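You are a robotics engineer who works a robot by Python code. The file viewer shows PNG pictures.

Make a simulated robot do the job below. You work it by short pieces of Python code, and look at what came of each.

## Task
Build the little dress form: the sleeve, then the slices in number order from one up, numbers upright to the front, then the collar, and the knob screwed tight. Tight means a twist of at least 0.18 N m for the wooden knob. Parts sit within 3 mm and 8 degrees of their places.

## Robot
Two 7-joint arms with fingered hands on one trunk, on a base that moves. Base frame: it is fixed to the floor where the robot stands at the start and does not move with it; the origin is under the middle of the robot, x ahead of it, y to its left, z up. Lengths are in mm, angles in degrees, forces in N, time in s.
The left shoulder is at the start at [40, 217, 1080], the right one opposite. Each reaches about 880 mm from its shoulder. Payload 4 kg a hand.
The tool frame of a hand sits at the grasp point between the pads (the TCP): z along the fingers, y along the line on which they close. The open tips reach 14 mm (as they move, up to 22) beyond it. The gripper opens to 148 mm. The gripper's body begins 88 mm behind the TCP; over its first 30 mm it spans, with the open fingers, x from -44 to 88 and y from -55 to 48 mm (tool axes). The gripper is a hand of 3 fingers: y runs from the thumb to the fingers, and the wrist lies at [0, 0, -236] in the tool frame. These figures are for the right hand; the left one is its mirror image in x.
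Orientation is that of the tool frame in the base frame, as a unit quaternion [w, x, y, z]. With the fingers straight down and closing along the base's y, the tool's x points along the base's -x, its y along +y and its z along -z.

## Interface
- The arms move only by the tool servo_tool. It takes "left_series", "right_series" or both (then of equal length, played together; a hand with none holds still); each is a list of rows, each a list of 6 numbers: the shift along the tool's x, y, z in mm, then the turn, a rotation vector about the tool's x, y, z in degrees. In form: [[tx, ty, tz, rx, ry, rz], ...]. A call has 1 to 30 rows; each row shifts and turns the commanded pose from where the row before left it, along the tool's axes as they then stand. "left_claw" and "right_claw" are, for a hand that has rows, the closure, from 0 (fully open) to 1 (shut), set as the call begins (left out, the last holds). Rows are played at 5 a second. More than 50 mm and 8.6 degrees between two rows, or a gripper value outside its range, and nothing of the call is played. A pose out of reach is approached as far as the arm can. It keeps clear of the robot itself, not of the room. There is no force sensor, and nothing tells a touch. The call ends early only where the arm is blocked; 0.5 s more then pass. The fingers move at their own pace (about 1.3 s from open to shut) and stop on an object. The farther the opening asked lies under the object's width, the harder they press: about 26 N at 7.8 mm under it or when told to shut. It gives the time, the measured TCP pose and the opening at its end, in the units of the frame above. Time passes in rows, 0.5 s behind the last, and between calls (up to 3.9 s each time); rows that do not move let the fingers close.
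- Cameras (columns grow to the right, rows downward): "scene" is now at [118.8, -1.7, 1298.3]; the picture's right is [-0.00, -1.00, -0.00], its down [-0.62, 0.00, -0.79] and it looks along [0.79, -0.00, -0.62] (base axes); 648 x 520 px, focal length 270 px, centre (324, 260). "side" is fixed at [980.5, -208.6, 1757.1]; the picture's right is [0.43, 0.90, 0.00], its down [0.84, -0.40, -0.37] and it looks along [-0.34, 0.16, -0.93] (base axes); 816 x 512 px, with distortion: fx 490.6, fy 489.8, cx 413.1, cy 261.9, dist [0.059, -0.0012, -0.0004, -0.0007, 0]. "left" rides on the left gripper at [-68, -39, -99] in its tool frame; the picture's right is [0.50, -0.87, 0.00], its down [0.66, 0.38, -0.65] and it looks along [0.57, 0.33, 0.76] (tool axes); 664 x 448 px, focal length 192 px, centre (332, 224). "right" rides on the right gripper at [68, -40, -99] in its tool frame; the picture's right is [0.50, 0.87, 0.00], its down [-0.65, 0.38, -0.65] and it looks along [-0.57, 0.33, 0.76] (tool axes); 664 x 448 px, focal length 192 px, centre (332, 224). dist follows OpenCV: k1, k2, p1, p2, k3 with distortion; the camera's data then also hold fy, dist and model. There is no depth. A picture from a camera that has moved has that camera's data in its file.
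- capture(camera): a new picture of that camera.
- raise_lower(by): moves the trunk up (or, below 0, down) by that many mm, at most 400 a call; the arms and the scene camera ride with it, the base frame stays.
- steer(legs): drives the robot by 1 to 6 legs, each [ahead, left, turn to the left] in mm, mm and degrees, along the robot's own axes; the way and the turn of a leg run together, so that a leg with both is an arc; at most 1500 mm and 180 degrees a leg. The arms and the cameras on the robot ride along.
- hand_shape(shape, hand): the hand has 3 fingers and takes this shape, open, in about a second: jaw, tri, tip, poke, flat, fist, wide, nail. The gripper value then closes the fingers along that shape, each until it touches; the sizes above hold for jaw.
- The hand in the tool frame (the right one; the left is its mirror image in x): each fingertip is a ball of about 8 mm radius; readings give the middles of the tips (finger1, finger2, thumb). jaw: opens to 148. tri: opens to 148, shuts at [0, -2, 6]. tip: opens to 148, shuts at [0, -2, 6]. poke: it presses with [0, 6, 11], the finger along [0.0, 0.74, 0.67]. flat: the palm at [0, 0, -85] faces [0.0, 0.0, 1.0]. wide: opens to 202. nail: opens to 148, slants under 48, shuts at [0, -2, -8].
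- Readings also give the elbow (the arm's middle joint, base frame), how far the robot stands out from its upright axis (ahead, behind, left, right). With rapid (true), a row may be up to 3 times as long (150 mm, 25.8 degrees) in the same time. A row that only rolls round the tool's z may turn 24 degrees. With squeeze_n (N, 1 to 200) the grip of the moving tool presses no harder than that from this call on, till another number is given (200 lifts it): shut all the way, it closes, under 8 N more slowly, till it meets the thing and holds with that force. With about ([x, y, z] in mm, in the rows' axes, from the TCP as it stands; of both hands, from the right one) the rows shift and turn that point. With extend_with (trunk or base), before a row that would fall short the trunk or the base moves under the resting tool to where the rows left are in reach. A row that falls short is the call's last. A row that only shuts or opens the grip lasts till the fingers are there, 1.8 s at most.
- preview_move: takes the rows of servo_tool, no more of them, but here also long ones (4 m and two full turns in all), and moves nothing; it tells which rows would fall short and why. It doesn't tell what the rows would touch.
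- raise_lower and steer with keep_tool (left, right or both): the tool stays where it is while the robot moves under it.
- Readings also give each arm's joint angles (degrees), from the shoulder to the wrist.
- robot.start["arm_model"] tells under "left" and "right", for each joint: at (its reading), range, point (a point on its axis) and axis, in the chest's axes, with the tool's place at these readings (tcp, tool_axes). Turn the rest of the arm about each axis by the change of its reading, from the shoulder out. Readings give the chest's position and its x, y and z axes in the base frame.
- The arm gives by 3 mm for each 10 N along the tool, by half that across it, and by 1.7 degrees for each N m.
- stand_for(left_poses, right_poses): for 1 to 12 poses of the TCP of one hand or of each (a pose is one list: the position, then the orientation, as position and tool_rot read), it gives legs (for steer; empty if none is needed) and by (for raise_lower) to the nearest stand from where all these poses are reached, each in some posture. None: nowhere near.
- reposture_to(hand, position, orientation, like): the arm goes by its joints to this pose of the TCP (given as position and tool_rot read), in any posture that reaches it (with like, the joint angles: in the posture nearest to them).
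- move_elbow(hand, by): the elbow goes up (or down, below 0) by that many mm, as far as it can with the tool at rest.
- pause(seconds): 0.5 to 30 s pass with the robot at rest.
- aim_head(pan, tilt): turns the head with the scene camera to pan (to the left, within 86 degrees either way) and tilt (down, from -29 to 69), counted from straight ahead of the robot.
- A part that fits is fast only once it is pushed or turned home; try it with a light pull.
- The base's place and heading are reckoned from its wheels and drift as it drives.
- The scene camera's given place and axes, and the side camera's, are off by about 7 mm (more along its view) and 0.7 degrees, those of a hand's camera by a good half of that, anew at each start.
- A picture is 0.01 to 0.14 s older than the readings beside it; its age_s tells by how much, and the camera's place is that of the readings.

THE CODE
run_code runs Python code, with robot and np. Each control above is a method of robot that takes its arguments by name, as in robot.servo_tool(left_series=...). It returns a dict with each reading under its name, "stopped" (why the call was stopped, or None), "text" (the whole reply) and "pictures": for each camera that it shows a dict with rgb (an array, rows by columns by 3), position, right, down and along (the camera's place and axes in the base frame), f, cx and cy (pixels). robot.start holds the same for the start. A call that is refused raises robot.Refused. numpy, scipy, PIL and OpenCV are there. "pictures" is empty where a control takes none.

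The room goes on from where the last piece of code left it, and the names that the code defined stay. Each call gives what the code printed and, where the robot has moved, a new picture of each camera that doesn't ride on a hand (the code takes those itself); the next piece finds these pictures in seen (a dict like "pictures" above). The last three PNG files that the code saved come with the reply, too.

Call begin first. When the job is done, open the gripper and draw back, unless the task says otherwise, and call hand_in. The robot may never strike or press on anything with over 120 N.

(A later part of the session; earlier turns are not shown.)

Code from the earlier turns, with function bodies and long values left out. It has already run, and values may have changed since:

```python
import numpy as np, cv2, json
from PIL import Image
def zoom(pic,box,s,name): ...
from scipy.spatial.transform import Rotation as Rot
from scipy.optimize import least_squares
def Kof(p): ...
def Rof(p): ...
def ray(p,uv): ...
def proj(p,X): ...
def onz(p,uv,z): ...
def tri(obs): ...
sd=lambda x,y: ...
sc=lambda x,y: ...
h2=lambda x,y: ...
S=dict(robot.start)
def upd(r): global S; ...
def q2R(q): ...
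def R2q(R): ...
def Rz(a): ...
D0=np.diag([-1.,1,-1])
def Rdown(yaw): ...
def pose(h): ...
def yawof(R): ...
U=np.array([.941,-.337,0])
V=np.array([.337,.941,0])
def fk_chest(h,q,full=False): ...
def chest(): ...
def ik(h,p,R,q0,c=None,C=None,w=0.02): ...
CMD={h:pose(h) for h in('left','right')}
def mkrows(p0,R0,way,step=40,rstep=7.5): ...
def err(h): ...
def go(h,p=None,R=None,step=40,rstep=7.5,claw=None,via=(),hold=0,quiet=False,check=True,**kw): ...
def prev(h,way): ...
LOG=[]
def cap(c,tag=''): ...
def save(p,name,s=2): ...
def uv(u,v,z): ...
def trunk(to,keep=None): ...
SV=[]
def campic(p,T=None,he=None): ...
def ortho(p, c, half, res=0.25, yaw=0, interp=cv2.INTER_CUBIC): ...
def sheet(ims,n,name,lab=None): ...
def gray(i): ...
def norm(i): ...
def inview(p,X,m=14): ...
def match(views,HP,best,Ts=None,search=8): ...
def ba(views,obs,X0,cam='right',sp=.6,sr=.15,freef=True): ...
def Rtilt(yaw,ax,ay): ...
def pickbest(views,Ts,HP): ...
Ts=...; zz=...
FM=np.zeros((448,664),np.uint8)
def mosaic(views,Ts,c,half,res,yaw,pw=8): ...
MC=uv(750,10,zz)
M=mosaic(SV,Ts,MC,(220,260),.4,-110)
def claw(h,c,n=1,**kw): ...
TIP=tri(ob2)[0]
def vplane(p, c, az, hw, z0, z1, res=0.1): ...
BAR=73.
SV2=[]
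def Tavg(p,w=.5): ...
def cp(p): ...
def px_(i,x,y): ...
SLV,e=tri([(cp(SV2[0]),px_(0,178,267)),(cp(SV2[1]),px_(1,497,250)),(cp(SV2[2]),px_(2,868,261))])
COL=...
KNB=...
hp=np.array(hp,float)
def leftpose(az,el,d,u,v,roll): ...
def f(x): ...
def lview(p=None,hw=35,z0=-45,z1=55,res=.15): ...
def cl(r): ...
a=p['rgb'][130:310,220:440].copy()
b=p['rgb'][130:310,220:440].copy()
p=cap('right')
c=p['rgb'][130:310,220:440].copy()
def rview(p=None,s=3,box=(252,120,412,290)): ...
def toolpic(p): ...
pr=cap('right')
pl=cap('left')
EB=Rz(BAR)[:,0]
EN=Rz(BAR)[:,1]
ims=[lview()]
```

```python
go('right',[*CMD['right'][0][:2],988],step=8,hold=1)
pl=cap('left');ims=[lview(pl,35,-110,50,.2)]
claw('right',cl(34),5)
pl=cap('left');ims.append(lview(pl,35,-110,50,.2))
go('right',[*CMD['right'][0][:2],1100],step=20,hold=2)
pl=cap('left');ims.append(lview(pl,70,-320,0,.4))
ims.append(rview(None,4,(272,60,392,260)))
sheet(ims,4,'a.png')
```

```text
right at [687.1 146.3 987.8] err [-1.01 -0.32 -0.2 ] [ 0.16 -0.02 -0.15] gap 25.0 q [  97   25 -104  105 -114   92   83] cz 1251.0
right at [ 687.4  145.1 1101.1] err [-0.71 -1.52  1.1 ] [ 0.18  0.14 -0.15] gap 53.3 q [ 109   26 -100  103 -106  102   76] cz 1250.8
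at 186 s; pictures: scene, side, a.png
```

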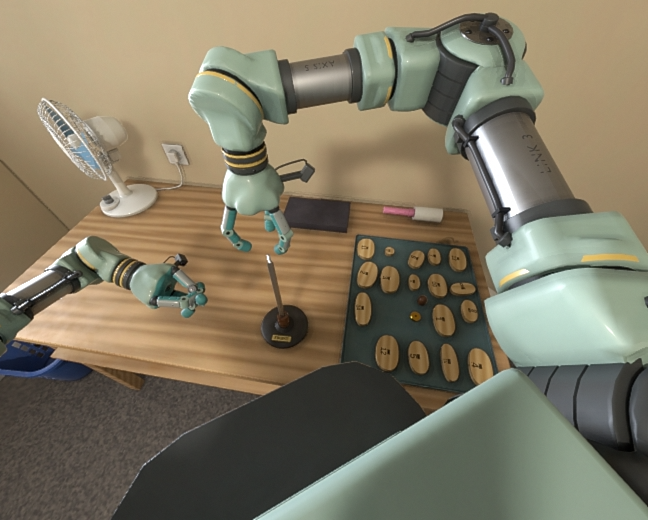

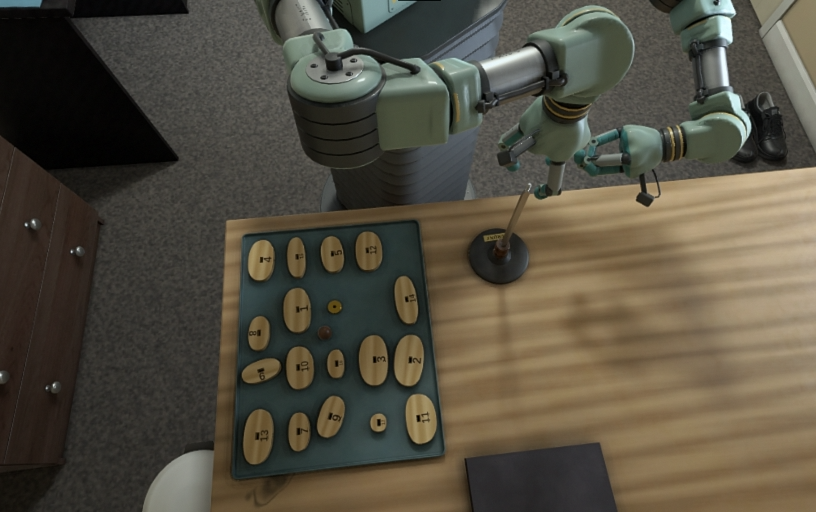

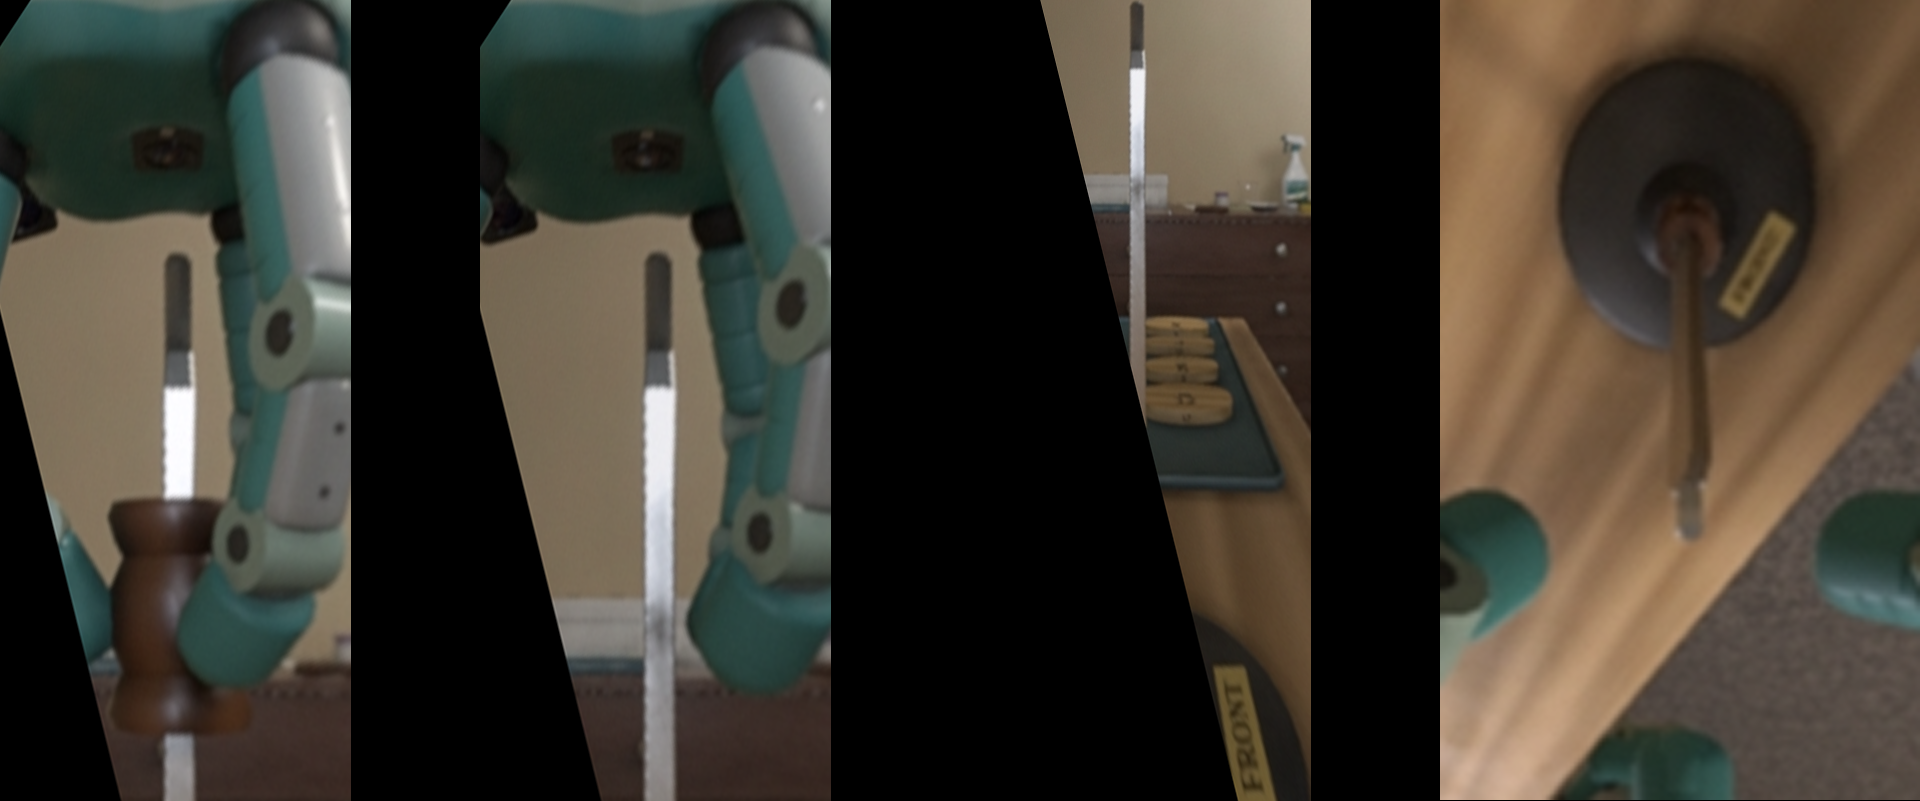

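```python
LP,LR=leftpose(73,-20,212,525,85,152)
W=LP+hp@LR.T;print(LP,np.linalg.norm(W[:,:2]-TIP[:2],axis=1).min())
go('left',LP,LR,step=10,rstep=3,hold=2)
Image.fromarray(lview(None,70,-320,20,.4)).save('b.png')
from scipy.ndimage import map_coordinates as mc
from scipy.optimize import minimize
# slice frame: origin slot centre, +y' toward the number (front); th = direction of the front
def outline(sp,n=120,off=0):
    a,bf,bb,e,c0=sp
    t=np.linspace(0,2*np.pi,n,endpoint=False);c,s=np.cos(t),np.sin(t)
    b=np.where(s>0,bf,bb)
    rr=(abs(c)**e+abs(s)**e)**(-1/e)
    P_=np.c_[a*rr*c,b*rr*s+c0]
    d=np.roll(P_,-1,0)-np.roll(P_,1,0);N=np.c_[d[:,1],-d[:,0]];N/=np.linalg.norm(N,axis=1)[:,None]
    return P_+off*N,N
def place2(P_,x,y,th): return P_@Rz(th-90)[:2,:2].T+[x,y]
def msamp(img,W):
    L=(W-MC[:2])@Rz(-110)[:2,:2];return mc(img,[(260-L[...,1])/.4,(L[...,0]+220)/.4],order=1)
def rectpts(w=12.6,h=6.6):
    xs=np.linspace(-w/2+1,w/2-1,14);ys=np.linspace(-h/2+1,h/2-1,7)
    P_=np.r_[np.c_[xs,0*xs+h/2],np.c_[xs,0*xs-h/2],np.c_[0*ys+w/2,ys],np.c_[0*ys-w/2,ys]]
    N=np.r_[[[0,1]]*14,[[0,-1]]*14,[[1,0]]*7,[[-1,0]]*7].astype(float)
    return P_,N
def edgefind(samp,P_,N,rng,sign,d=.6):
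    s=np.arange(-rng,rng+1e-6,.1)
    g=sign*(samp(P_[:,None]+(s[None,:,None]+d)*N[:,None])-samp(P_[:,None]+(s[None,:,None]-d)*N[:,None]))
    i=g.argmax(1);return s[i],g.max(1)
def wpx(x,y): return MC[:2]+Rz(-110)[:2,:2]@[x*.4-220,260-y*.4]
init={11:(173,221,70,47,34,25),17:(364,220,70,16,14,17),9:(594,271,50,40,22,24),7:(744,217,70,35,20,20),13:(934,215,70,49,27,26),2:(187,504,60,52,27,33),3:(366,521,70,50,26,32),16:(556,520,70,28,14,19),10:(746,517,73,42,30,24),6:(928,520,-6,37,21,21),8:(943,712,250,35,22,21),1:(749,818,73,48,26,30),14:(178,823,74,54,22,26),12:(371,1121,70,46,32,27),5:(561,1120,73,42,23,25),15:(752,1119,71,47,17,22),4:(941,1118,68,47,24,29)}
MR=M[...,0].astype(np.float32);MOD={};vis=M.copy()
for k,(x,y,th,a,bf,bb) in init.items():
    h=wpx(x,y);par=np.array([h[0],h[1],th,a,bf,bb,2.3,0.])
    for rng in (4,2,1.2):
        P_,N=outline(par[3:]);Wp=place2(P_,*par[:3]);Wn=place2(N,0,0,par[2])
        s,g=edgefind(lambda W:msamp(MR,W),Wp,Wn,rng,-1);E=Wp+s[:,None]*Wn
        def f(z):
            P2,N2=outline(z[3:],360);W2=place2(P2,*z[:3]);Wn2=place2(N2,0,0,z[2])
            j=((E[:,None]-W2[None])**2).sum(2).argmin(1)
            return np.r_[((E-W2[j])*Wn2[j]).sum(1),(z[:2]-h)@Rz(th)[:2,0]*10,z[7]*.3]
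        s_=least_squares(f,par,loss='soft_l1',f_scale=.3);par=s_.x
    MOD[k]=par;print(k,par,'rms',np.sqrt((s_.fun**2).mean()).round(2),'slot off',(par[:2]-h).round(1))
    L=(place2(outline(par[3:])[0],*par[:3])-MC[:2])@Rz(-110)[:2,:2]
    cv2.polylines(vis,[np.int32(np.c_[(L[:,0]+220)/.4,(260-L[:,1])/.4]*8)],True,(255,0,0),1,cv2.LINE_AA,3)
Image.fromarray(vis).save('a.png')
```

```text
[656.96 273.44 953.15] 109.07273592929896
left at [658.3 273.1 953.1] err [ 1.34 -0.34 -0.05] [ 0.29  0.06 -0.32] gap 0.0 q [ 66  30 -86  65 -60  92 -99] cz 1250.8
11 [ 921.9  -160.31   72.     45.52   34.43   24.72    2.35    0.47] rms 0.3 slot off [-0.1  0. ]
17 [ 896.26 -232.28   68.07   16.16   13.76   16.69    2.36    0.61] rms 0.18 slot off [ 0.1 -0. ]
code31:13: RuntimeWarning: divide by zero encountered in power
  rr=(abs(c)**e+abs(s)**e)**(-1/e)
code31:14: RuntimeWarning: invalid value encountered in multiply
  P_=np.c_[a*rr*c,b*rr*s+c0]
9 [ 845.51 -311.69   50.18   38.21   24.19   21.12    2.37   -0.01] rms 0.21 slot off [-0.  0.]
7 [ 845.27 -375.48   70.31   34.25   20.16   18.23    2.35   -0.16] rms 0.12 slot off [-0.1  0. ]
13 [ 818.62 -446.65   66.66   49.06   25.61   27.08    2.33    1.7 ] rms 0.36 slot off [-1.5  0.5]
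2 [ 813.94 -127.03   59.9    51.15   26.45   32.07    2.33   -0.3 ] rms 0.17 slot off [ 0.3 -0.2]
3 [ 782.88 -191.86   69.46   50.16   26.2    31.29    2.35   -0.08] rms 0.1 slot off [ 0.1 -0. ]
16 [ 757.35 -263.45   70.78   28.09   14.27   18.35    2.35   -0.21] rms 0.1 slot off [ 0.2 -0.1]
10 [ 732.03 -335.13   73.46   42.03   29.74   23.15    2.34   -0.5 ] rms 0.12 slot off [-0.3  0.1]
6 [ 706.27 -403.18   -5.29   37.26   21.08   20.22    2.33   -0.28] rms 0.09 slot off [0. 0.]
8 [ 632.14 -382.61  248.2    34.97   21.51   18.86    2.39   -0.11] rms 0.12 slot off [ 0.1 -0. ]
1 [ 618.8  -295.17   73.43   48.06   25.19   29.23    2.36   -0.07] rms 0.1 slot off [ 0.1 -0. ]
14 [695.04 -79.86  74.51  53.06  21.64  24.11   2.34  -0.32] rms 0.16 slot off [ 0.1 -0. ]
12 [ 556.49 -111.59   69.28   45.96   32.55   24.67    2.36   -0.45] rms 0.18 slot off [-0.1  0. ]
5 [ 530.98 -183.18   74.44   42.1    23.51   24.02    2.36   -0.35] rms 0.11 slot off [ 0. -0.]
15 [ 505.44 -255.19   72.52   47.13   16.44   21.06    2.36    0.04] rms 0.1 slot off [ 0.2 -0.1]
4 [ 479.83 -326.33   67.89   46.95   25.26   28.17    2.36   -0.31] rms 0.17 slot off [ 0.1 -0. ]
at 189 s; pictures: scene, side, b.png, a.png
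```

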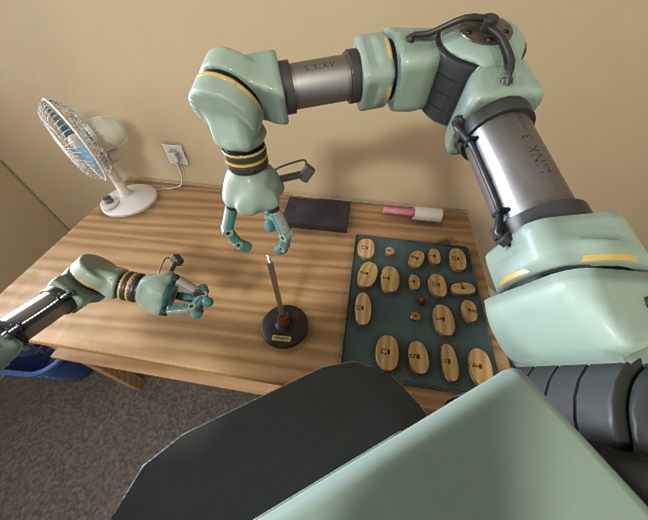

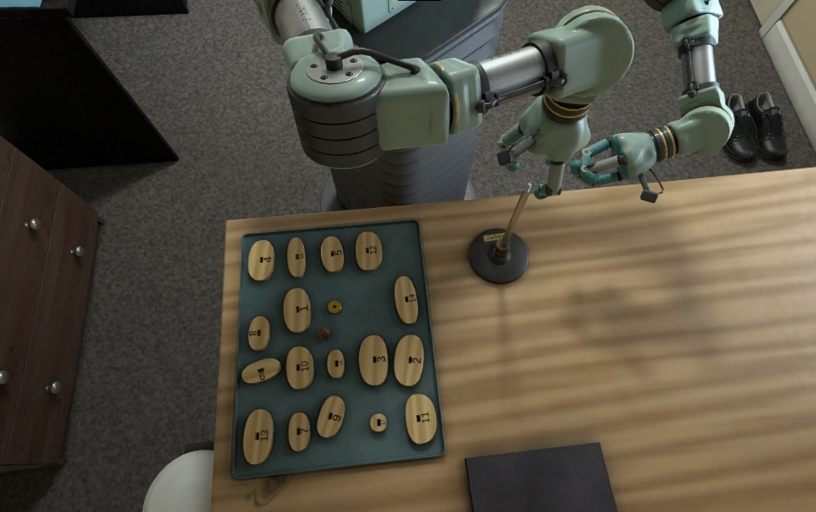

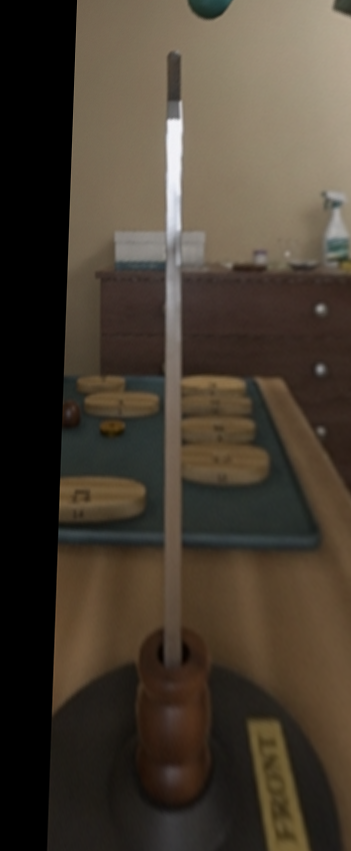

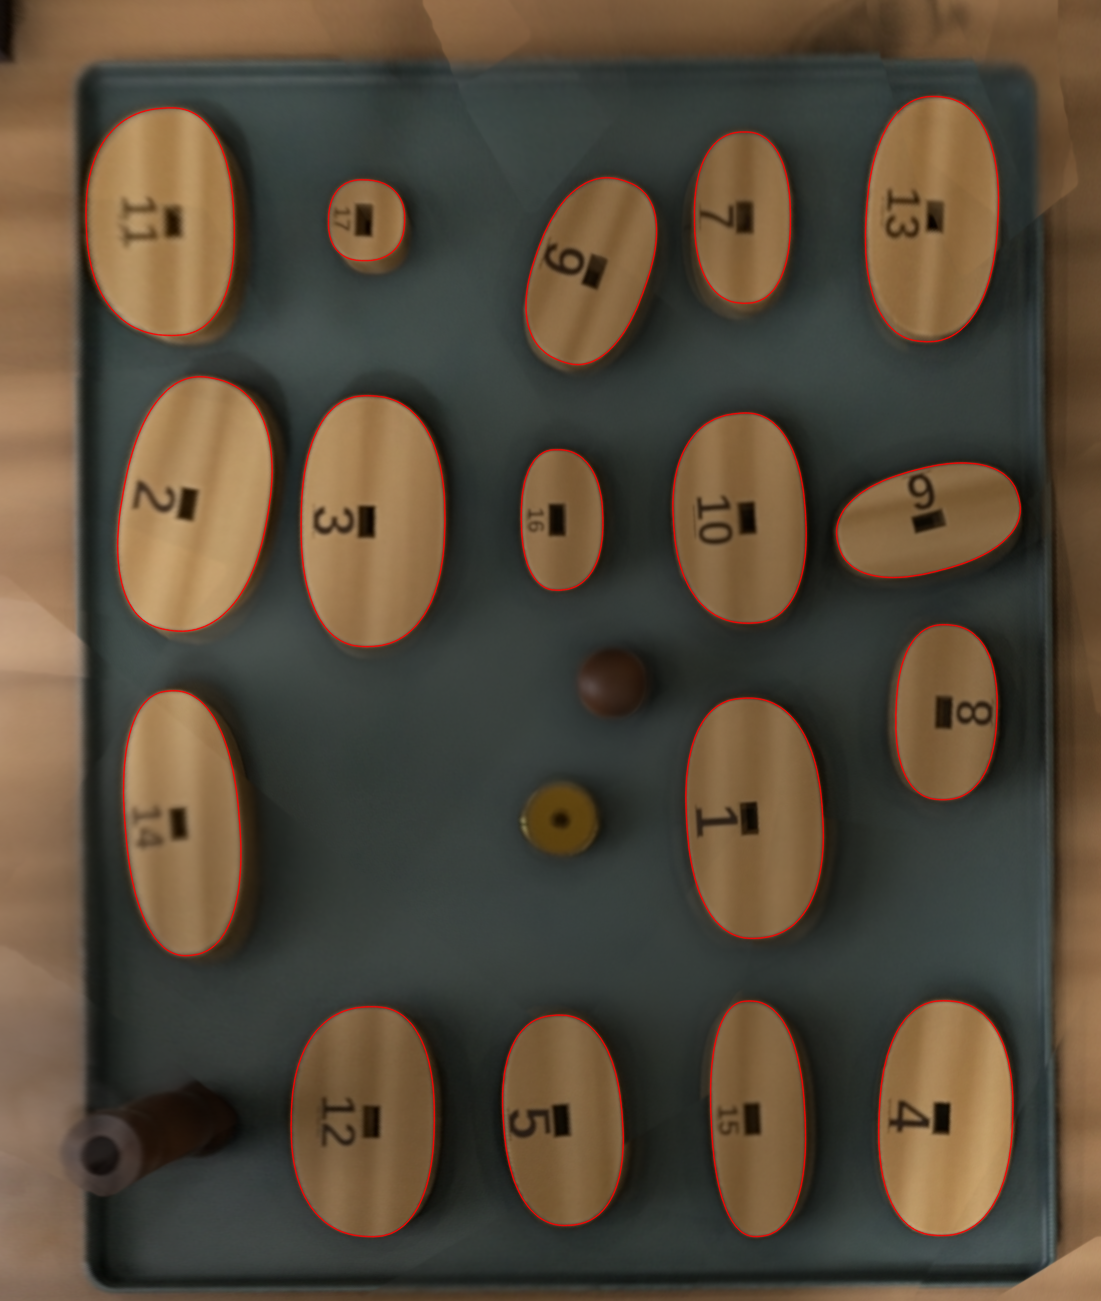

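```python
for k,m in MOD.items():
    d=m[7];m[:2]+=Rz(m[2])[:2,0]*d*(0 if k==13 else .0)
ims=[]
allv=[(p,T) for p,T in zip(SV,Ts)]+[(p,Tavg(p)) for p in SV2]
lab=[]
for (u,v) in[(760,185),(760,-188)]:
  for j,(p,T) in enumerate(allv):
    q=campic(p,T);c=uv(u,v,756)
    if inview(q,c,20) and np.linalg.norm(q['position']-c)<300 and not FM[tuple(proj(q,c).astype(int)[::-1])]:
        ims.append((ortho(q,c,(25,18),.2,-109.7).astype(float)*1.8).clip(0,255).astype(np.uint8));dd=q['position']-c;lab.append(f"{j} v{v} dv{dd@V:.0f} h{dd[2]:.0f}")
sheet(ims,5,'a.png',lab)
# thickness: vertical plane through the near side of slice 12, seen from the sleeve pick
for p in LOG[::-1]:
    if p['cam']=='right' and abs(p['cmd'][0][2]-781.5)<.1: pp=p
save(pp,'b.png',2)
```

```text
at 189 s; pictures: a.png, b.png
```

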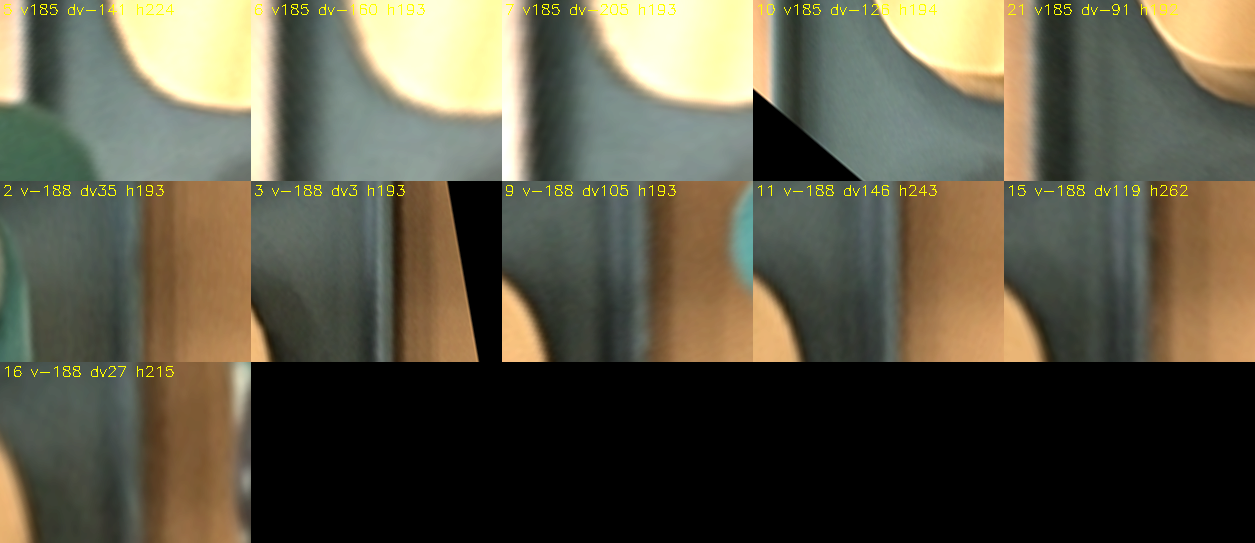

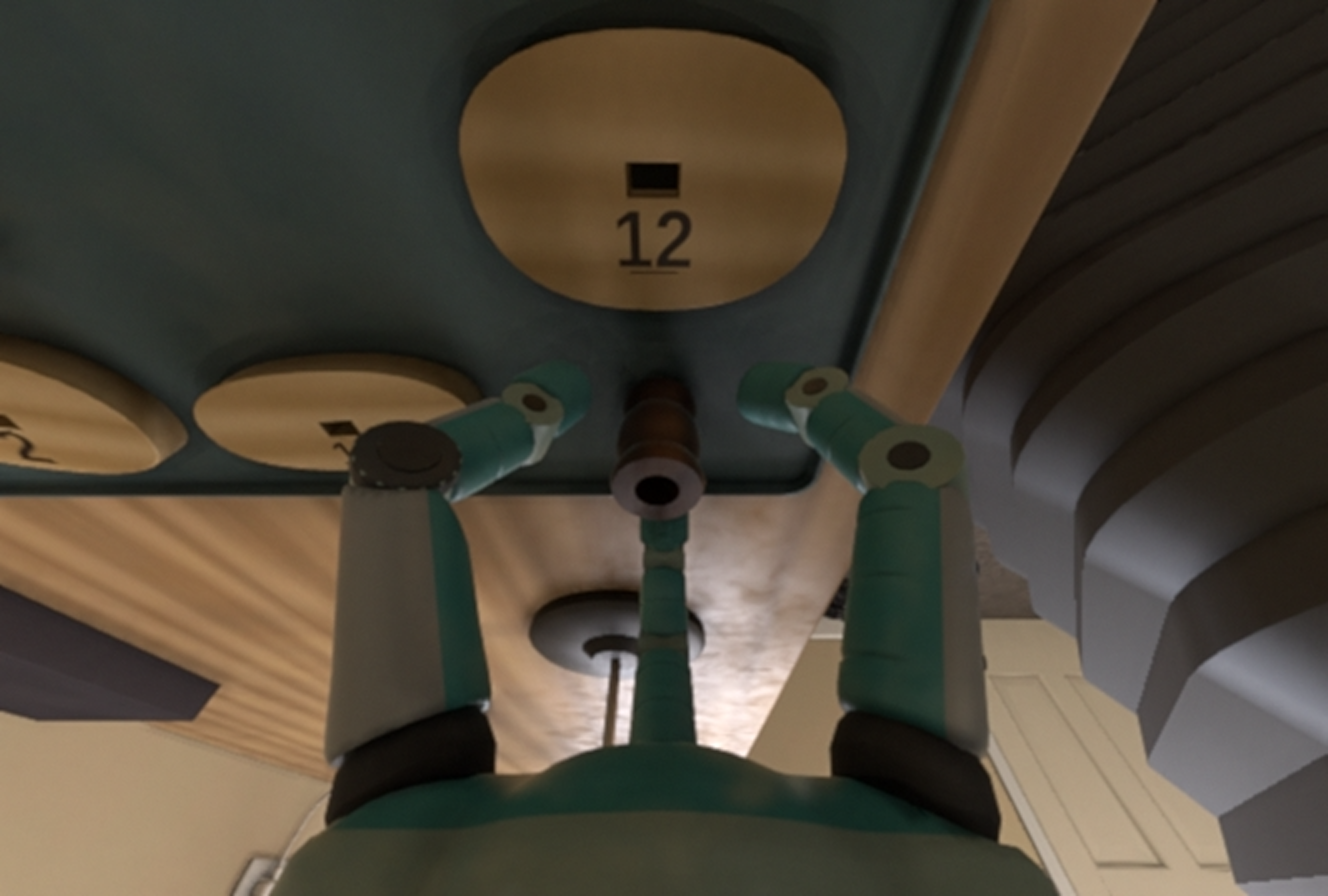

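```python
for k,m in MOD.items():
    if k==13: m[:2]=wpx(934,215); m[4]=27.3; m[5]=25.4; m[7]=0
def sdist(k,Pts,m=None):
    m=MOD[k] if m is None else m
    P_,N=outline(m[3:],720);W=place2(P_,*m[:3]);Wn=place2(N,0,0,m[2])
    Pts=np.atleast_2d(Pts);j=((Pts[:,None]-W[None])**2).sum(2).argmin(1)
    return ((Pts-W[j])*Wn[j]).sum(1),Wn[j]
FD=np.array([[.866,.5,0],[-.866,.5,0],[0,-1,0]])
def chuck(k,yaw):
    D=(FD@Rdown(yaw).T)[:,:2]
    s=least_squares(lambda z:sdist(k,z[:2]+z[2]*D)[0]-8,[*MOD[k][:2],40],diff_step=None,x_scale=1,jac=lambda z:np.c_[sdist(k,z[:2]+z[2]*D)[1],(sdist(k,z[:2]+z[2]*D)[1]*D).sum(1)])
    N=sdist(k,s.x[:2]+s.x[2]*D)[1]
    return s.x[:2],s.x[2],D,np.degrees(np.arccos(np.clip((N*D).sum(1),-1,1)))
def room(k,Pts):
    out=[]
    for X in Pts:
        d=[(sdist(j,X)[0][0],j) for j in MOD if j>k and np.linalg.norm(X-MOD[j][:2])<110]
        d+=[(np.linalg.norm(X-COL[:2])-14.5,'col'),(np.linalg.norm(X-KNB[:2])-13,'knob')]
        u,v=X@U[:2],X@V[:2]
        d+=[(min(201.5-v,v+188,u-496,987-u)+2,'rim')]
        out.append(min(d,key=lambda a:a[0]))
    return out
for k in sorted(MOD):
    o=[]
    for dl in (0,180):
        yaw=MOD[k][2]-90+dl;c_,r_,D,ang=chuck(k,yaw)
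        o.append(f"dl {dl} r {r_:.1f} ang {ang.round()} room "+' '.join(f"{a:.0f}:{b}" for a,b in room(k,c_+(r_+5)*D)))
    print(k,' | '.join(o))
q=cp(pp);im=cv2.resize(pp['rgb'][160:250,0:260],None,fx=5,fy=5,interpolation=cv2.INTER_CUBIC);im=(im*1.8).clip(0,255).astype(np.uint8)
for k in (14,2):
  for z,col in((zz,(255,0,0)),(zz-13,(0,255,255))):
    W=place2(outline(MOD[k][3:],60)[0],*MOD[k][:3]);u=(proj(q,np.c_[W,np.full(len(W),z)])-[0,160]+.5)*5-.5
    for a in u: cv2.circle(im,tuple(int(b) for b in a),1,col,-1)
Image.fromarray(im).save('a.png')
```

```text
1 dl 0 r 42.8 ang [36. 36.  0.] room 38:15 14:knob 25:8 | dl 180 r 42.4 ang [33. 33.  0.] room 28:8 46:15 24:col
2 dl 0 r 45.3 ang [36. 36.  0.] room 11:rim 21:11 1:3 | dl 180 r 44.7 ang [33. 33.  0.] room 12:3 24:3 10:rim
3 dl 0 r 44.7 ang [36. 36.  0.] room 46:14 49:11 18:16 | dl 180 r 44.1 ang [33. 33.  0.] room 37:16 39:16 81:rim
4 dl 0 r 42.1 ang [35. 35.  0.] room 28:15 34:15 3:rim | dl 180 r 41.8 ang [33. 33.  0.] room 11:rim 14:rim 17:15
5 dl 0 r 38.4 ang [34. 34.  0.] room 28:rim 25:12 23:15 | dl 180 r 38.3 ang [34. 34.  0.] room 37:15 32:rim 15:12
6 dl 0 r 34.5 ang [33. 33.  0.] room 11:10 22:rim 9:8 | dl 180 r 34.6 ang [34. 34.  0.] room 9:rim 25:8 41:13
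7 dl 0 r 32.6 ang [32. 32.  0.] room 16:9 27:9 17:13 | dl 180 r 32.8 ang [34. 34.  0.] room 30:13 28:13 2:9
8 dl 0 r 33.7 ang [31. 31.  0.] room 16:rim 18:rim 51:10 | dl 180 r 34.0 ang [33. 33.  0.] room 68:rim 38:10 9:rim
9 dl 0 r 36.4 ang [30. 30.  0.] room 51:16 45:rim 50:10 | dl 180 r 36.8 ang [32. 32.  0.] room 63:rim 36:16 41:17
10 dl 0 r 40.3 ang [27. 27.  0.] room 22:knob 33:16 85:rim | dl 180 r 41.1 ang [30. 30.  0.] room 50:13 74:knob 15:16
11 dl 0 r 43.6 ang [25. 25.  0.] room 9:rim 7:rim 25:17 | dl 180 r 44.8 ang [30. 30.  0.] room 24:rim 48:17 -4:rim
12 dl 0 r 43.0 ang [27. 27.  0.] room 26:rim 41:14 67:rim | dl 180 r 44.0 ang [32. 32.  0.] room 77:col 24:rim 68:rim
13 dl 0 r 41.8 ang [36. 36.  0.] room 80:rim 24:rim 7:rim | dl 180 r 42.0 ang [37. 37.  0.] room 13:rim 18:rim 64:rim
14 dl 0 r 39.0 ang [46. 46.  0.] room 19:rim 13:rim 82:rim | dl 180 r 38.8 ang [45. 45.  0.] room 73:rim 78:rim 10:rim
15 dl 0 r 34.1 ang [48. 48.  0.] room 33:rim 86:col 69:rim | dl 180 r 33.7 ang [46. 46.  0.] room 93:rim 35:rim 66:rim
16 dl 0 r 29.2 ang [31. 31.  0.] room 42:knob 90:17 53:knob | dl 180 r 28.6 ang [28. 28.  0.] room 82:knob 23:knob 69:knob
17 dl 0 r 24.4 ang [2. 2. 0.] room 92:rim 41:rim 68:rim | dl 180 r 23.9 ang [1. 1. 0.] room 43:rim 93:rim 66:rim
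at 189 s; pictures: a.png
```

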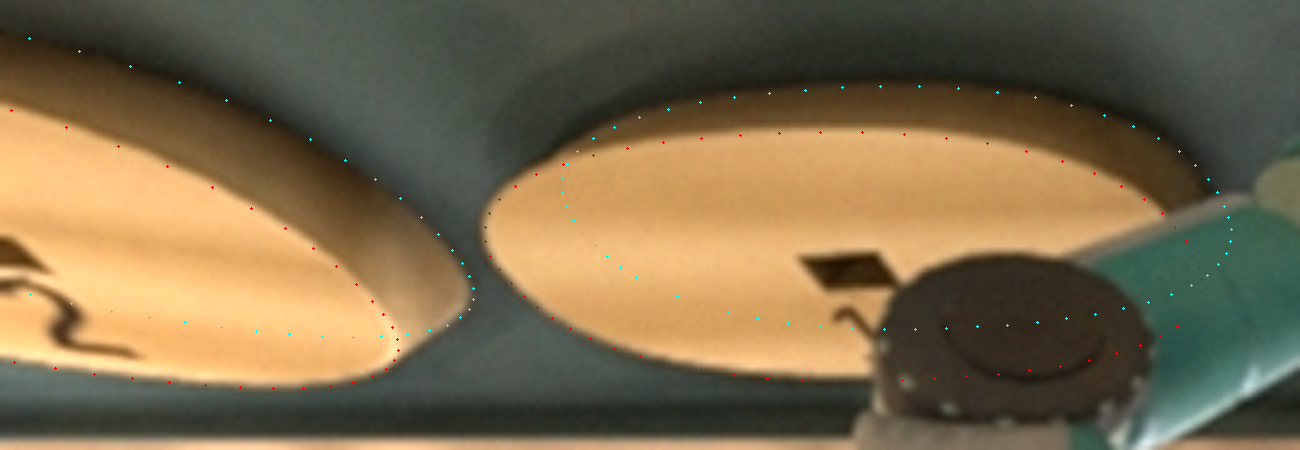

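```python
for k,m in MOD.items():
    if k!=13:
        d=m[7];m[4]+=d;m[5]-=d;m[7]=0
    m[6]=2.35
def fitslice(q,k,x0,rngs=(4,2,1.2,1),ptilt=.3,pz=3,slotw=2,draw=True,useout=True):
    # q: picture with camera pose in some z-up frame; x0=(x,y,z,th,tx,ty) pose of the top face
    img=np.log(cv2.GaussianBlur(q['rgb'][...,0].astype(np.float32),(0,0),.5)+25)
    rgbf=q['rgb'].astype(np.float32);teal=cv2.dilate((((rgbf[...,1]-rgbf[...,0])>14)&(rgbf[...,1]>1.3*rgbf[...,0])).astype(np.uint8),np.ones((3,3)))
    Po,No=outline(MOD[k][3:],160);Ps,Ns=rectpts()
    P_=np.r_[Po,Ps];N=np.r_[No,Ns];sg=np.r_[-np.ones(len(Po)),np.ones(len(Ps))];wt=np.r_[np.ones(len(Po))*useout,np.ones(len(Ps))*slotw]
    Rq=Rof(q);o=q['position']
    def Rm(x): return Rot.from_rotvec(np.radians([x[4],x[5],0])).as_matrix()@Rz(x[3]-90)
    def pj(x,L):
        c=(L@Rm(x)[:,:2].T+x[:3]-o)@Rq.T;return c[...,:2]/c[...,2:]*q['f']+[q['cx'],q['cy']]
    x=np.array(x0,float);x0=x.copy()
    for rng in rngs:
        s=np.arange(-rng,rng+1e-6,.05)
        def sm(d):
            u=pj(x,P_[:,None]+(s[None,:,None]+d)*N[:,None]);return np.exp(mc(img,[u[...,1],u[...,0]],order=1,mode='nearest'))
        g=sg[:,None]*(sm(.6)-sm(-.6))
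        g[len(Po):,abs(s)>2.5]=-99
        i=g.argmax(1);gm=g.max(1);E=pj(x,P_+s[i][:,None]*N)
        uo=pj(x,P_+2*N).round().astype(int).clip(0,[663,447]);ui=pj(x,P_-2*N).round().astype(int).clip(0,[663,447])
        ok=(gm>8)&(i>0)&(i<len(s)-1)&(teal[uo[:,1],uo[:,0]]==0)&(teal[ui[:,1],ui[:,0]]==0)&(E[:,1]>2)
        d=np.c_[(E-[q['cx'],q['cy']])/q['f'],np.ones(len(E))]@Rq
        def res(z):
            R=Rm(z);t=((z[:3]-o)@R[:,2])/(d@R[:,2]);L=(o+d*t[:,None]-z[:3])@R[:,:2]
            return ((L-P_)*N).sum(1)
        sol=least_squares(lambda z:np.r_[(res(z)*wt)[ok]/.2,(z[2]-x0[2])/pz,(z[4:]-x0[4:])/ptilt*3],x,loss='cauchy',f_scale=1.5);x=sol.x
    r=res(x);inl=ok&(abs(r)<.5)
    info=f"inl {inl[:160].sum()}/160 slot {inl[160:].sum()}/42 rms {np.sqrt((r[inl]**2).mean()):.2f}"
    im=None
    if draw:
        im=ortho(q,x[:3],(60,42),.25,x[3]+90)
        L=(np.c_[P_,0*P_[:,0]]@Rm(x).T)[:,:2]@Rz(x[3]+90)[:2,:2]
        for a,b in zip(L,inl): cv2.circle(im,(int(round((a[0]+60)*4)),int(round((42-a[1])*4))),1,(0,255,0) if b else (255,0,0),-1)
    return x,info,im
def cmdpic(p): return campic(p,p['cmd'])
def best_grasp(k,show=True,marg=5):
    o=[]
    for dl in range(-180,180,3):
        yaw=MOD[k][2]-90+dl;c_,r_,D,ang=chuck(k,yaw)
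        N=sdist(k,c_+r_*D)[1];a=np.sort(np.degrees(np.arctan2(N[:,1],N[:,0]))%360);gap=np.diff(np.r_[a,a[0]+360]).max()
        o.append((dl,round(r_,1),round(ang.max()),round(gap),round(min(a for a,b in room(k,c_+(r_+marg)*D)),1),round(min(a for a,b in room(k,c_+r_*D)),1)))
    return o
print([a for a in best_grasp(1) if abs(a[0])<=30])
go('right',uv(650,100,1100),30)
k=1;yaw=MOD[k][2]-90;c_,r_,D,ang=chuck(k,yaw)
go('right',[*c_,810],yaw,via=[([*c_,950],yaw)],claw=cl(r_+6),hold=3)
p=cap('right');x,info,im=fitslice(cmdpic(p),k,[*MOD[k][:2],zz,MOD[k][2],0,0]);print(x,info,MOD[k][:3],S['right_fingertips'])
Image.fromarray(im).save('a.png')
```

```text
[(-30, np.float64(40.6), 29, 177, np.float64(17.0), np.float64(22.0)), (-27, np.float64(40.6), 31, 177, np.float64(17.3), np.float64(22.2)), (-24, np.float64(40.8), 33, 177, np.float64(18.1), np.float64(22.9)), (-21, np.float64(41.0), 35, 176, np.float64(19.5), np.float64(24.1)), (-18, np.float64(41.2), 37, 175, np.float64(21.6), np.float64(25.9)), (-15, np.float64(41.6), 38, 173, np.float64(23.2), np.float64(24.8)), (-12, np.float64(41.9), 39, 171, np.float64(20.0), np.float64(22.1)), (-9, np.float64(42.3), 39, 169, np.float64(17.1), np.float64(19.8)), (-6, np.float64(42.6), 39, 165, np.float64(14.9), np.float64(18.3)), (-3, np.float64(42.8), 38, 161, np.float64(13.7), np.float64(17.8)), (0, np.float64(42.8), 36, 156, np.float64(13.9), np.float64(18.5)), (3, np.float64(42.8), 38, 161, np.float64(15.4), np.float64(20.3)), (6, np.float64(42.6), 39, 165, np.float64(17.9), np.float64(22.9)), (9, np.float64(42.3), 39, 169, np.float64(20.9), np.float64(25.8)), (12, np.float64(41.9), 39, 171, np.float64(20.2), np.float64(24.0)), (15, np.float64(41.6), 38, 173, np.float64(17.0), np.float64(21.2)), (18, np.float64(41.2), 37, 175, np.float64(14.5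), np.float64(19.1)), (21, np.float64(41.0), 35, 176, np.float64(12.9), np.float64(17.7)), (24, np.float64(40.8), 33, 177, np.float64(12.1), np.float64(17.1)), (27, np.float64(40.6), 31, 177, np.float64(12.1), np.float64(17.1)), (30, np.float64(40.6), 29, 177, np.float64(12.8), np.float64(17.7))]
right at [ 646.1 -127.1 1098.6] err [ 0.75 -2.15 -1.4 ] [ 0.06 -0.22  0.13] gap 53.3 q [ 119   70 -106  128 -114  114   94] cz 1249.1
right at [ 621.  -289.3  808.8] err [ 0.62  0.56 -1.2 ] [-0.03 -0.23  0.01] gap 81.2 q [  88   85 -130  111 -125   60  138] cz 1247.6
[ 619.05 -295.04  765.01   73.1    -0.15   -0.07] inl 157/160 slot 42/42 rms 0.20 [ 618.8  -295.17   73.43] [[42.0, 24.7, 4.3], [-42.4, 24.0, 6.5], [-0.2, -49.2, 5.2]]
at 195 s; pictures: scene, side, a.png
```

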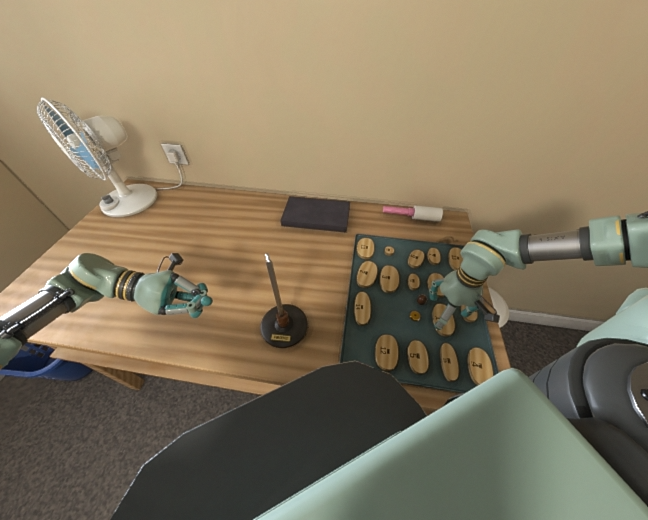

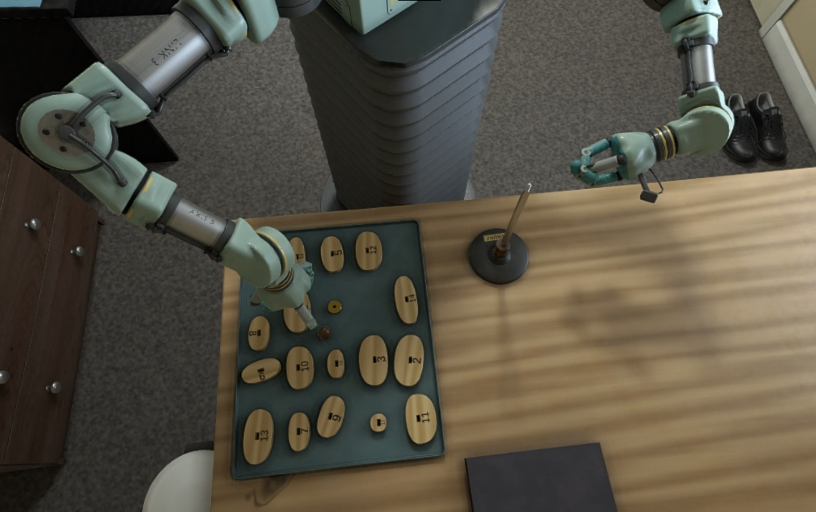

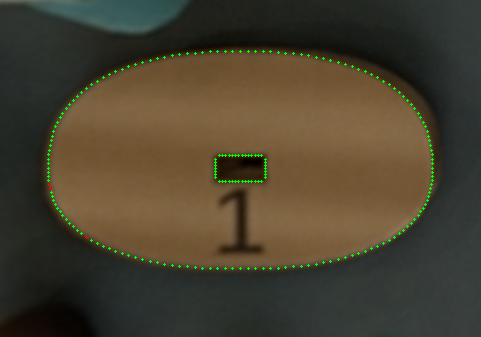

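```python
def turn_to(h,p,yaw,yaw0,**kw):
    # turn about the vertical from yaw0 to yaw the long way if need be
    n=int(np.ceil(abs(yaw-yaw0)/60)) or 1;p0=CMD[h][0];p=np.array(p,float)
    return go(h,p,yaw,via=[(p0+(p-p0)*i/n,yaw0+(yaw-yaw0)*i/n) for i in range(1,n)],**kw)
yaw=MOD[k][2]+90;c_,r_,D,ang=chuck(k,yaw)
go('right',CMD['right'][0]+[0,0,20])
turn_to('right',[*c_,830],yaw,yaw-180,hold=1)
go('right',[*c_,790],step=15,hold=2)
def look(k,m=None,z=None):
    p=cap('right');m=MOD[k][:3] if m is None else m
    return fitslice(cmdpic(p),k,[m[0],m[1],zz if z is None else z,m[2],0,0])
x,info,im=look(k);print(x,info)
go('right',[*(c_+x[:2]-MOD[k][:2]),777],step=6,hold=2)
ims=[]
for z in range(775,763,-1):
    go('right',[*CMD['right'][0][:2],z],hold=1,quiet=True)
    x,info,im=look(k);print(z,x,info,pose('right')[0][2],np.array(S['right_fingertips'])[:,2])
    if z==775:z0=x[2]
    if x[2]<z0-1.6:break
go('right',[*CMD['right'][0][:2],z+4],hold=1)
Image.fromarray(im).save('a.png')
```

```text
right at [ 618.4 -290.6  830.5] err [-1.98 -0.74  0.5 ] [-0.03 -0.23 -0.12] gap 81.2 q [  91   88 -128  114 -125   66  135] cz 1247.6
right at [ 614.1 -305.4  829.4] err [-2.06 -1.36 -0.6 ] [-0.08  0.24 -0.23] gap 81.2 q [  82   90 -119  112 -124   66  -48] cz 1247.6
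right at [ 614.4 -305.2  792.2] err [-1.76 -1.16  2.2 ] [-0.08  0.24 -0.23] gap 81.2 q [  77   85 -122  108 -124   57  -43] cz 1247.6
[ 620.75 -295.84  764.41   73.48    0.42   -0.07] inl 139/160 slot 42/42 rms 0.19
right at [ 616.1 -305.1  778.1] err [-2.01 -0.39  1.1 ] [-0.08  0.24 -0.23] gap 81.2 q [  75   84 -122  106 -123   54  -42] cz 1247.6
775 [ 621.49 -295.11  764.67   73.59    0.31   -0.09] inl 148/160 slot 42/42 rms 0.20 775.6 [4.3 6.5 5.2]
774 [ 621.14 -295.11  764.95   73.58    0.15   -0.04] inl 148/160 slot 41/42 rms 0.19 774.0 [4.3 6.5 5.2]
773 [ 620.82 -295.64  764.56   73.58    0.15   -0.01] inl 146/160 slot 41/42 rms 0.18 773.3 [4.3 6.5 5.2]
772 [ 620.27 -295.69  764.7    73.53    0.11   -0.01] inl 144/160 slot 41/42 rms 0.18 771.9 [4.3 6.5 5.2]
771 [ 620.14 -295.18  764.46   73.6     0.19    0.01] inl 142/160 slot 42/42 rms 0.18 771.9 [4.3 6.5 5.2]
770 [ 619.87 -295.79  764.13   73.6     0.37    0.02] inl 145/160 slot 42/42 rms 0.19 770.8 [4.3 6.5 5.2]
769 [ 620.4  -296.02  764.4    73.58    0.12   -0.03] inl 141/160 slot 41/42 rms 0.18 770.0 [4.3 6.5 5.2]
768 [ 619.99 -296.13  764.42   73.64    0.34   -0.04] inl 142/160 slot 42/42 rms 0.18 770.0 [4.3 6.5 5.2]
767 [ 619.73 -295.75  763.52   73.42    0.15   -0.  ] inl 140/160 slot 42/42 rms 0.18 769.8 [4.3 6.5 5.2]
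766 [ 619.49 -295.67  762.21   73.48    0.25    0.01] inl 143/160 slot 42/42 rms 0.18 770.1 [5.7 6.5 5.2]
right at [ 617.5 -304.3  771.6] err [-0.61  0.41  1.6 ] [ 0.02  0.11 -0.34] gap 81.4 q [  74   82 -122  105 -123   52  -41] cz 1247.7
at 216 s; pictures: scene, side, a.png
```

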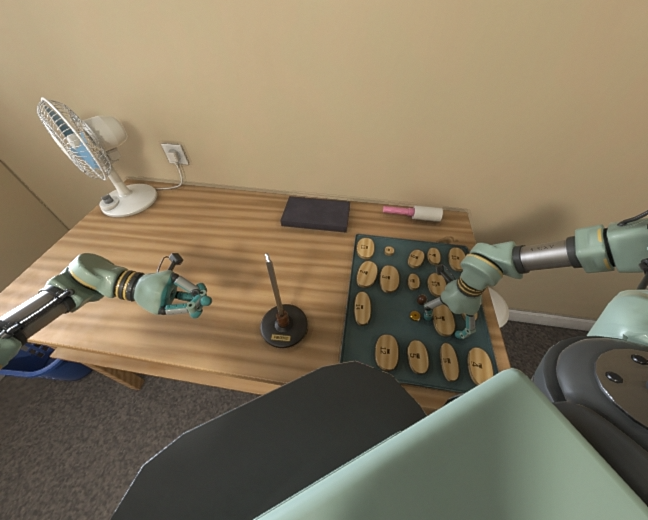

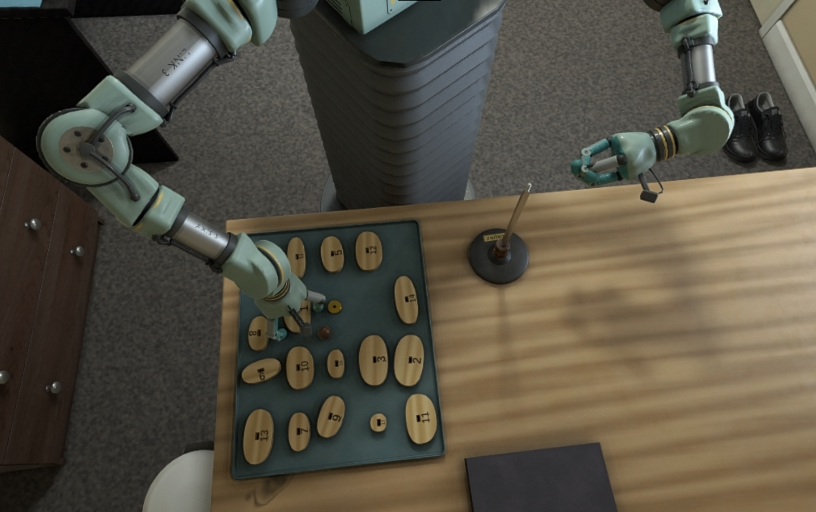

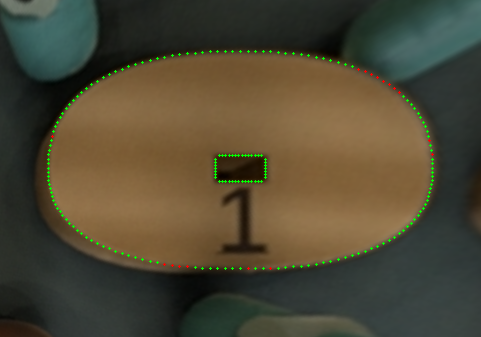

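```python
go('right',[*CMD['right'][0][:2],774],hold=1,quiet=True)
x,info,im=look(k);print(x,info)
m=MOD[k].copy();MOD[k][:3]=[x[0],x[1],x[3]];c_,r_,D,ang=chuck(k,yaw);MOD[k]=m
go('right',[*c_,x[2]+4.3],hold=2)
x,info,im0=look(k);print(x,info,CMD['right'][0])
claw('right',1,6,squeeze_n=10);print(S['right_finger_gap'],S['right_fingertips'])
x,info,im1=look(k);print(x,info)
def totool(x):
    p,R=CMD['right'];Rr=D0@R.T;y=yawof(R)
    return np.r_[Rr@(x[:3]-p),x[3]-y,(Rr@[x[4],x[5],0])[:2]]
def inhand(k,xt,**kw):
    p=cap('right');return fitslice(toolpic(p),k,[*xt[:4],0,0],ptilt=1.5,**kw)
xt=totool(x);print(xt)
go('right',CMD['right'][0]+[0,0,10],step=4)
go('right',CMD['right'][0]+[0,0,50],step=15,hold=2)
xt,info,im2=inhand(k,xt);print(xt,info,S['right_fingertips'])
sheet([im0,im1,im2],3,'a.png')
```

```text
[ 619.9  -296.33  764.53   73.6     0.15   -0.03] inl 144/160 slot 42/42 rms 0.19
right at [ 615.9 -305.2  769.6] err [-1.24 -0.03  0.77] [ 0.02  0.11 -0.34] gap 81.3 q [  73   82 -122  105 -123   52  -41] cz 1247.7
[ 620.09 -296.36  764.62   73.58    0.24   -0.04] inl 142/160 slot 42/42 rms 0.19 [ 617.14 -305.17  768.83]
62.9 [[30.4, 18.3, 4.9], [-28.5, 17.3, 4.8], [-0.1, -43.2, 5.9]]
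[ 618.72 -292.84  765.19   70.04   -0.83    0.04] inl 118/160 slot 41/42 rms 0.20
[  2.01 -12.27  -3.64 -93.39   0.81   0.2 ]
right at [ 615.  -305.3  779.2] err [-2.14 -0.13  0.37] [-0.1   0.13 -0.34] gap 63.1 q [  74   84 -121  106 -123   54  -42] cz 1247.7
right at [ 616.5 -305.2  829.3] err [-0.64 -0.03  0.47] [ 0.02  0.11 -0.34] gap 63.1 q [  79   89 -116  112 -124   66  -48] cz 1247.7
[ -2.81 -14.43   2.12 -88.89  -5.07   2.5 ] inl 72/160 slot 34/42 rms 0.25 [[29.9, 16.8, 5.5], [-30.2, 16.5, 5.6], [-0.1, -43.2, 5.9]]
at 223 s; pictures: scene, side, a.png
```

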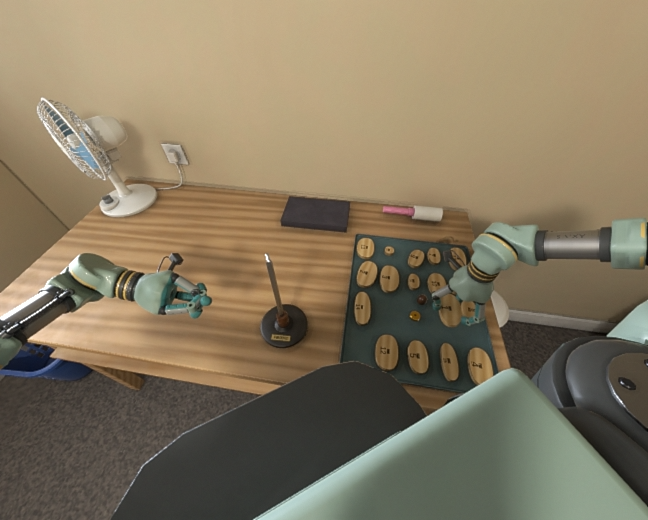

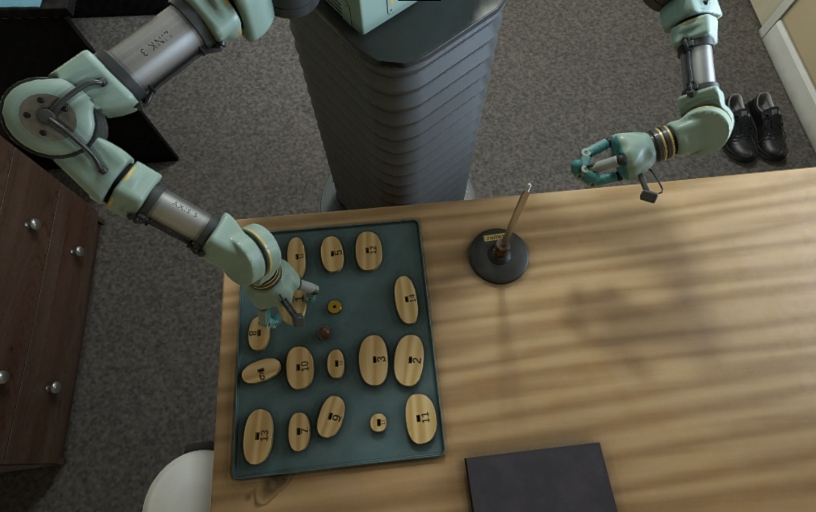

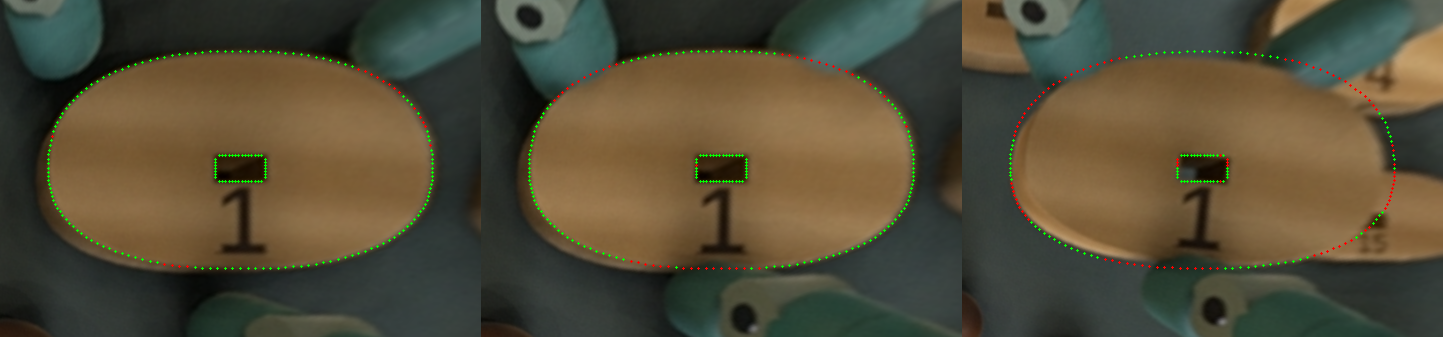

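```python
a=[p for p in LOG if p['cam']=='right'][-3:]
pl=cap('left');u=proj(cp(pl),CMD['right'][0]).astype(int);print(u)
ims=[rview(p,3,(232,130,442,310)) for p in a]
ims.append(cv2.resize(np.rot90(pl['rgb'][max(0,u[1]-50):u[1]+50,u[0]-45:u[0]+45]),None,fx=6,fy=6,interpolation=cv2.INTER_CUBIC))
sheet(ims,2,'a.png')
```

```text
[360  44]
at 223 s; pictures: a.png
```

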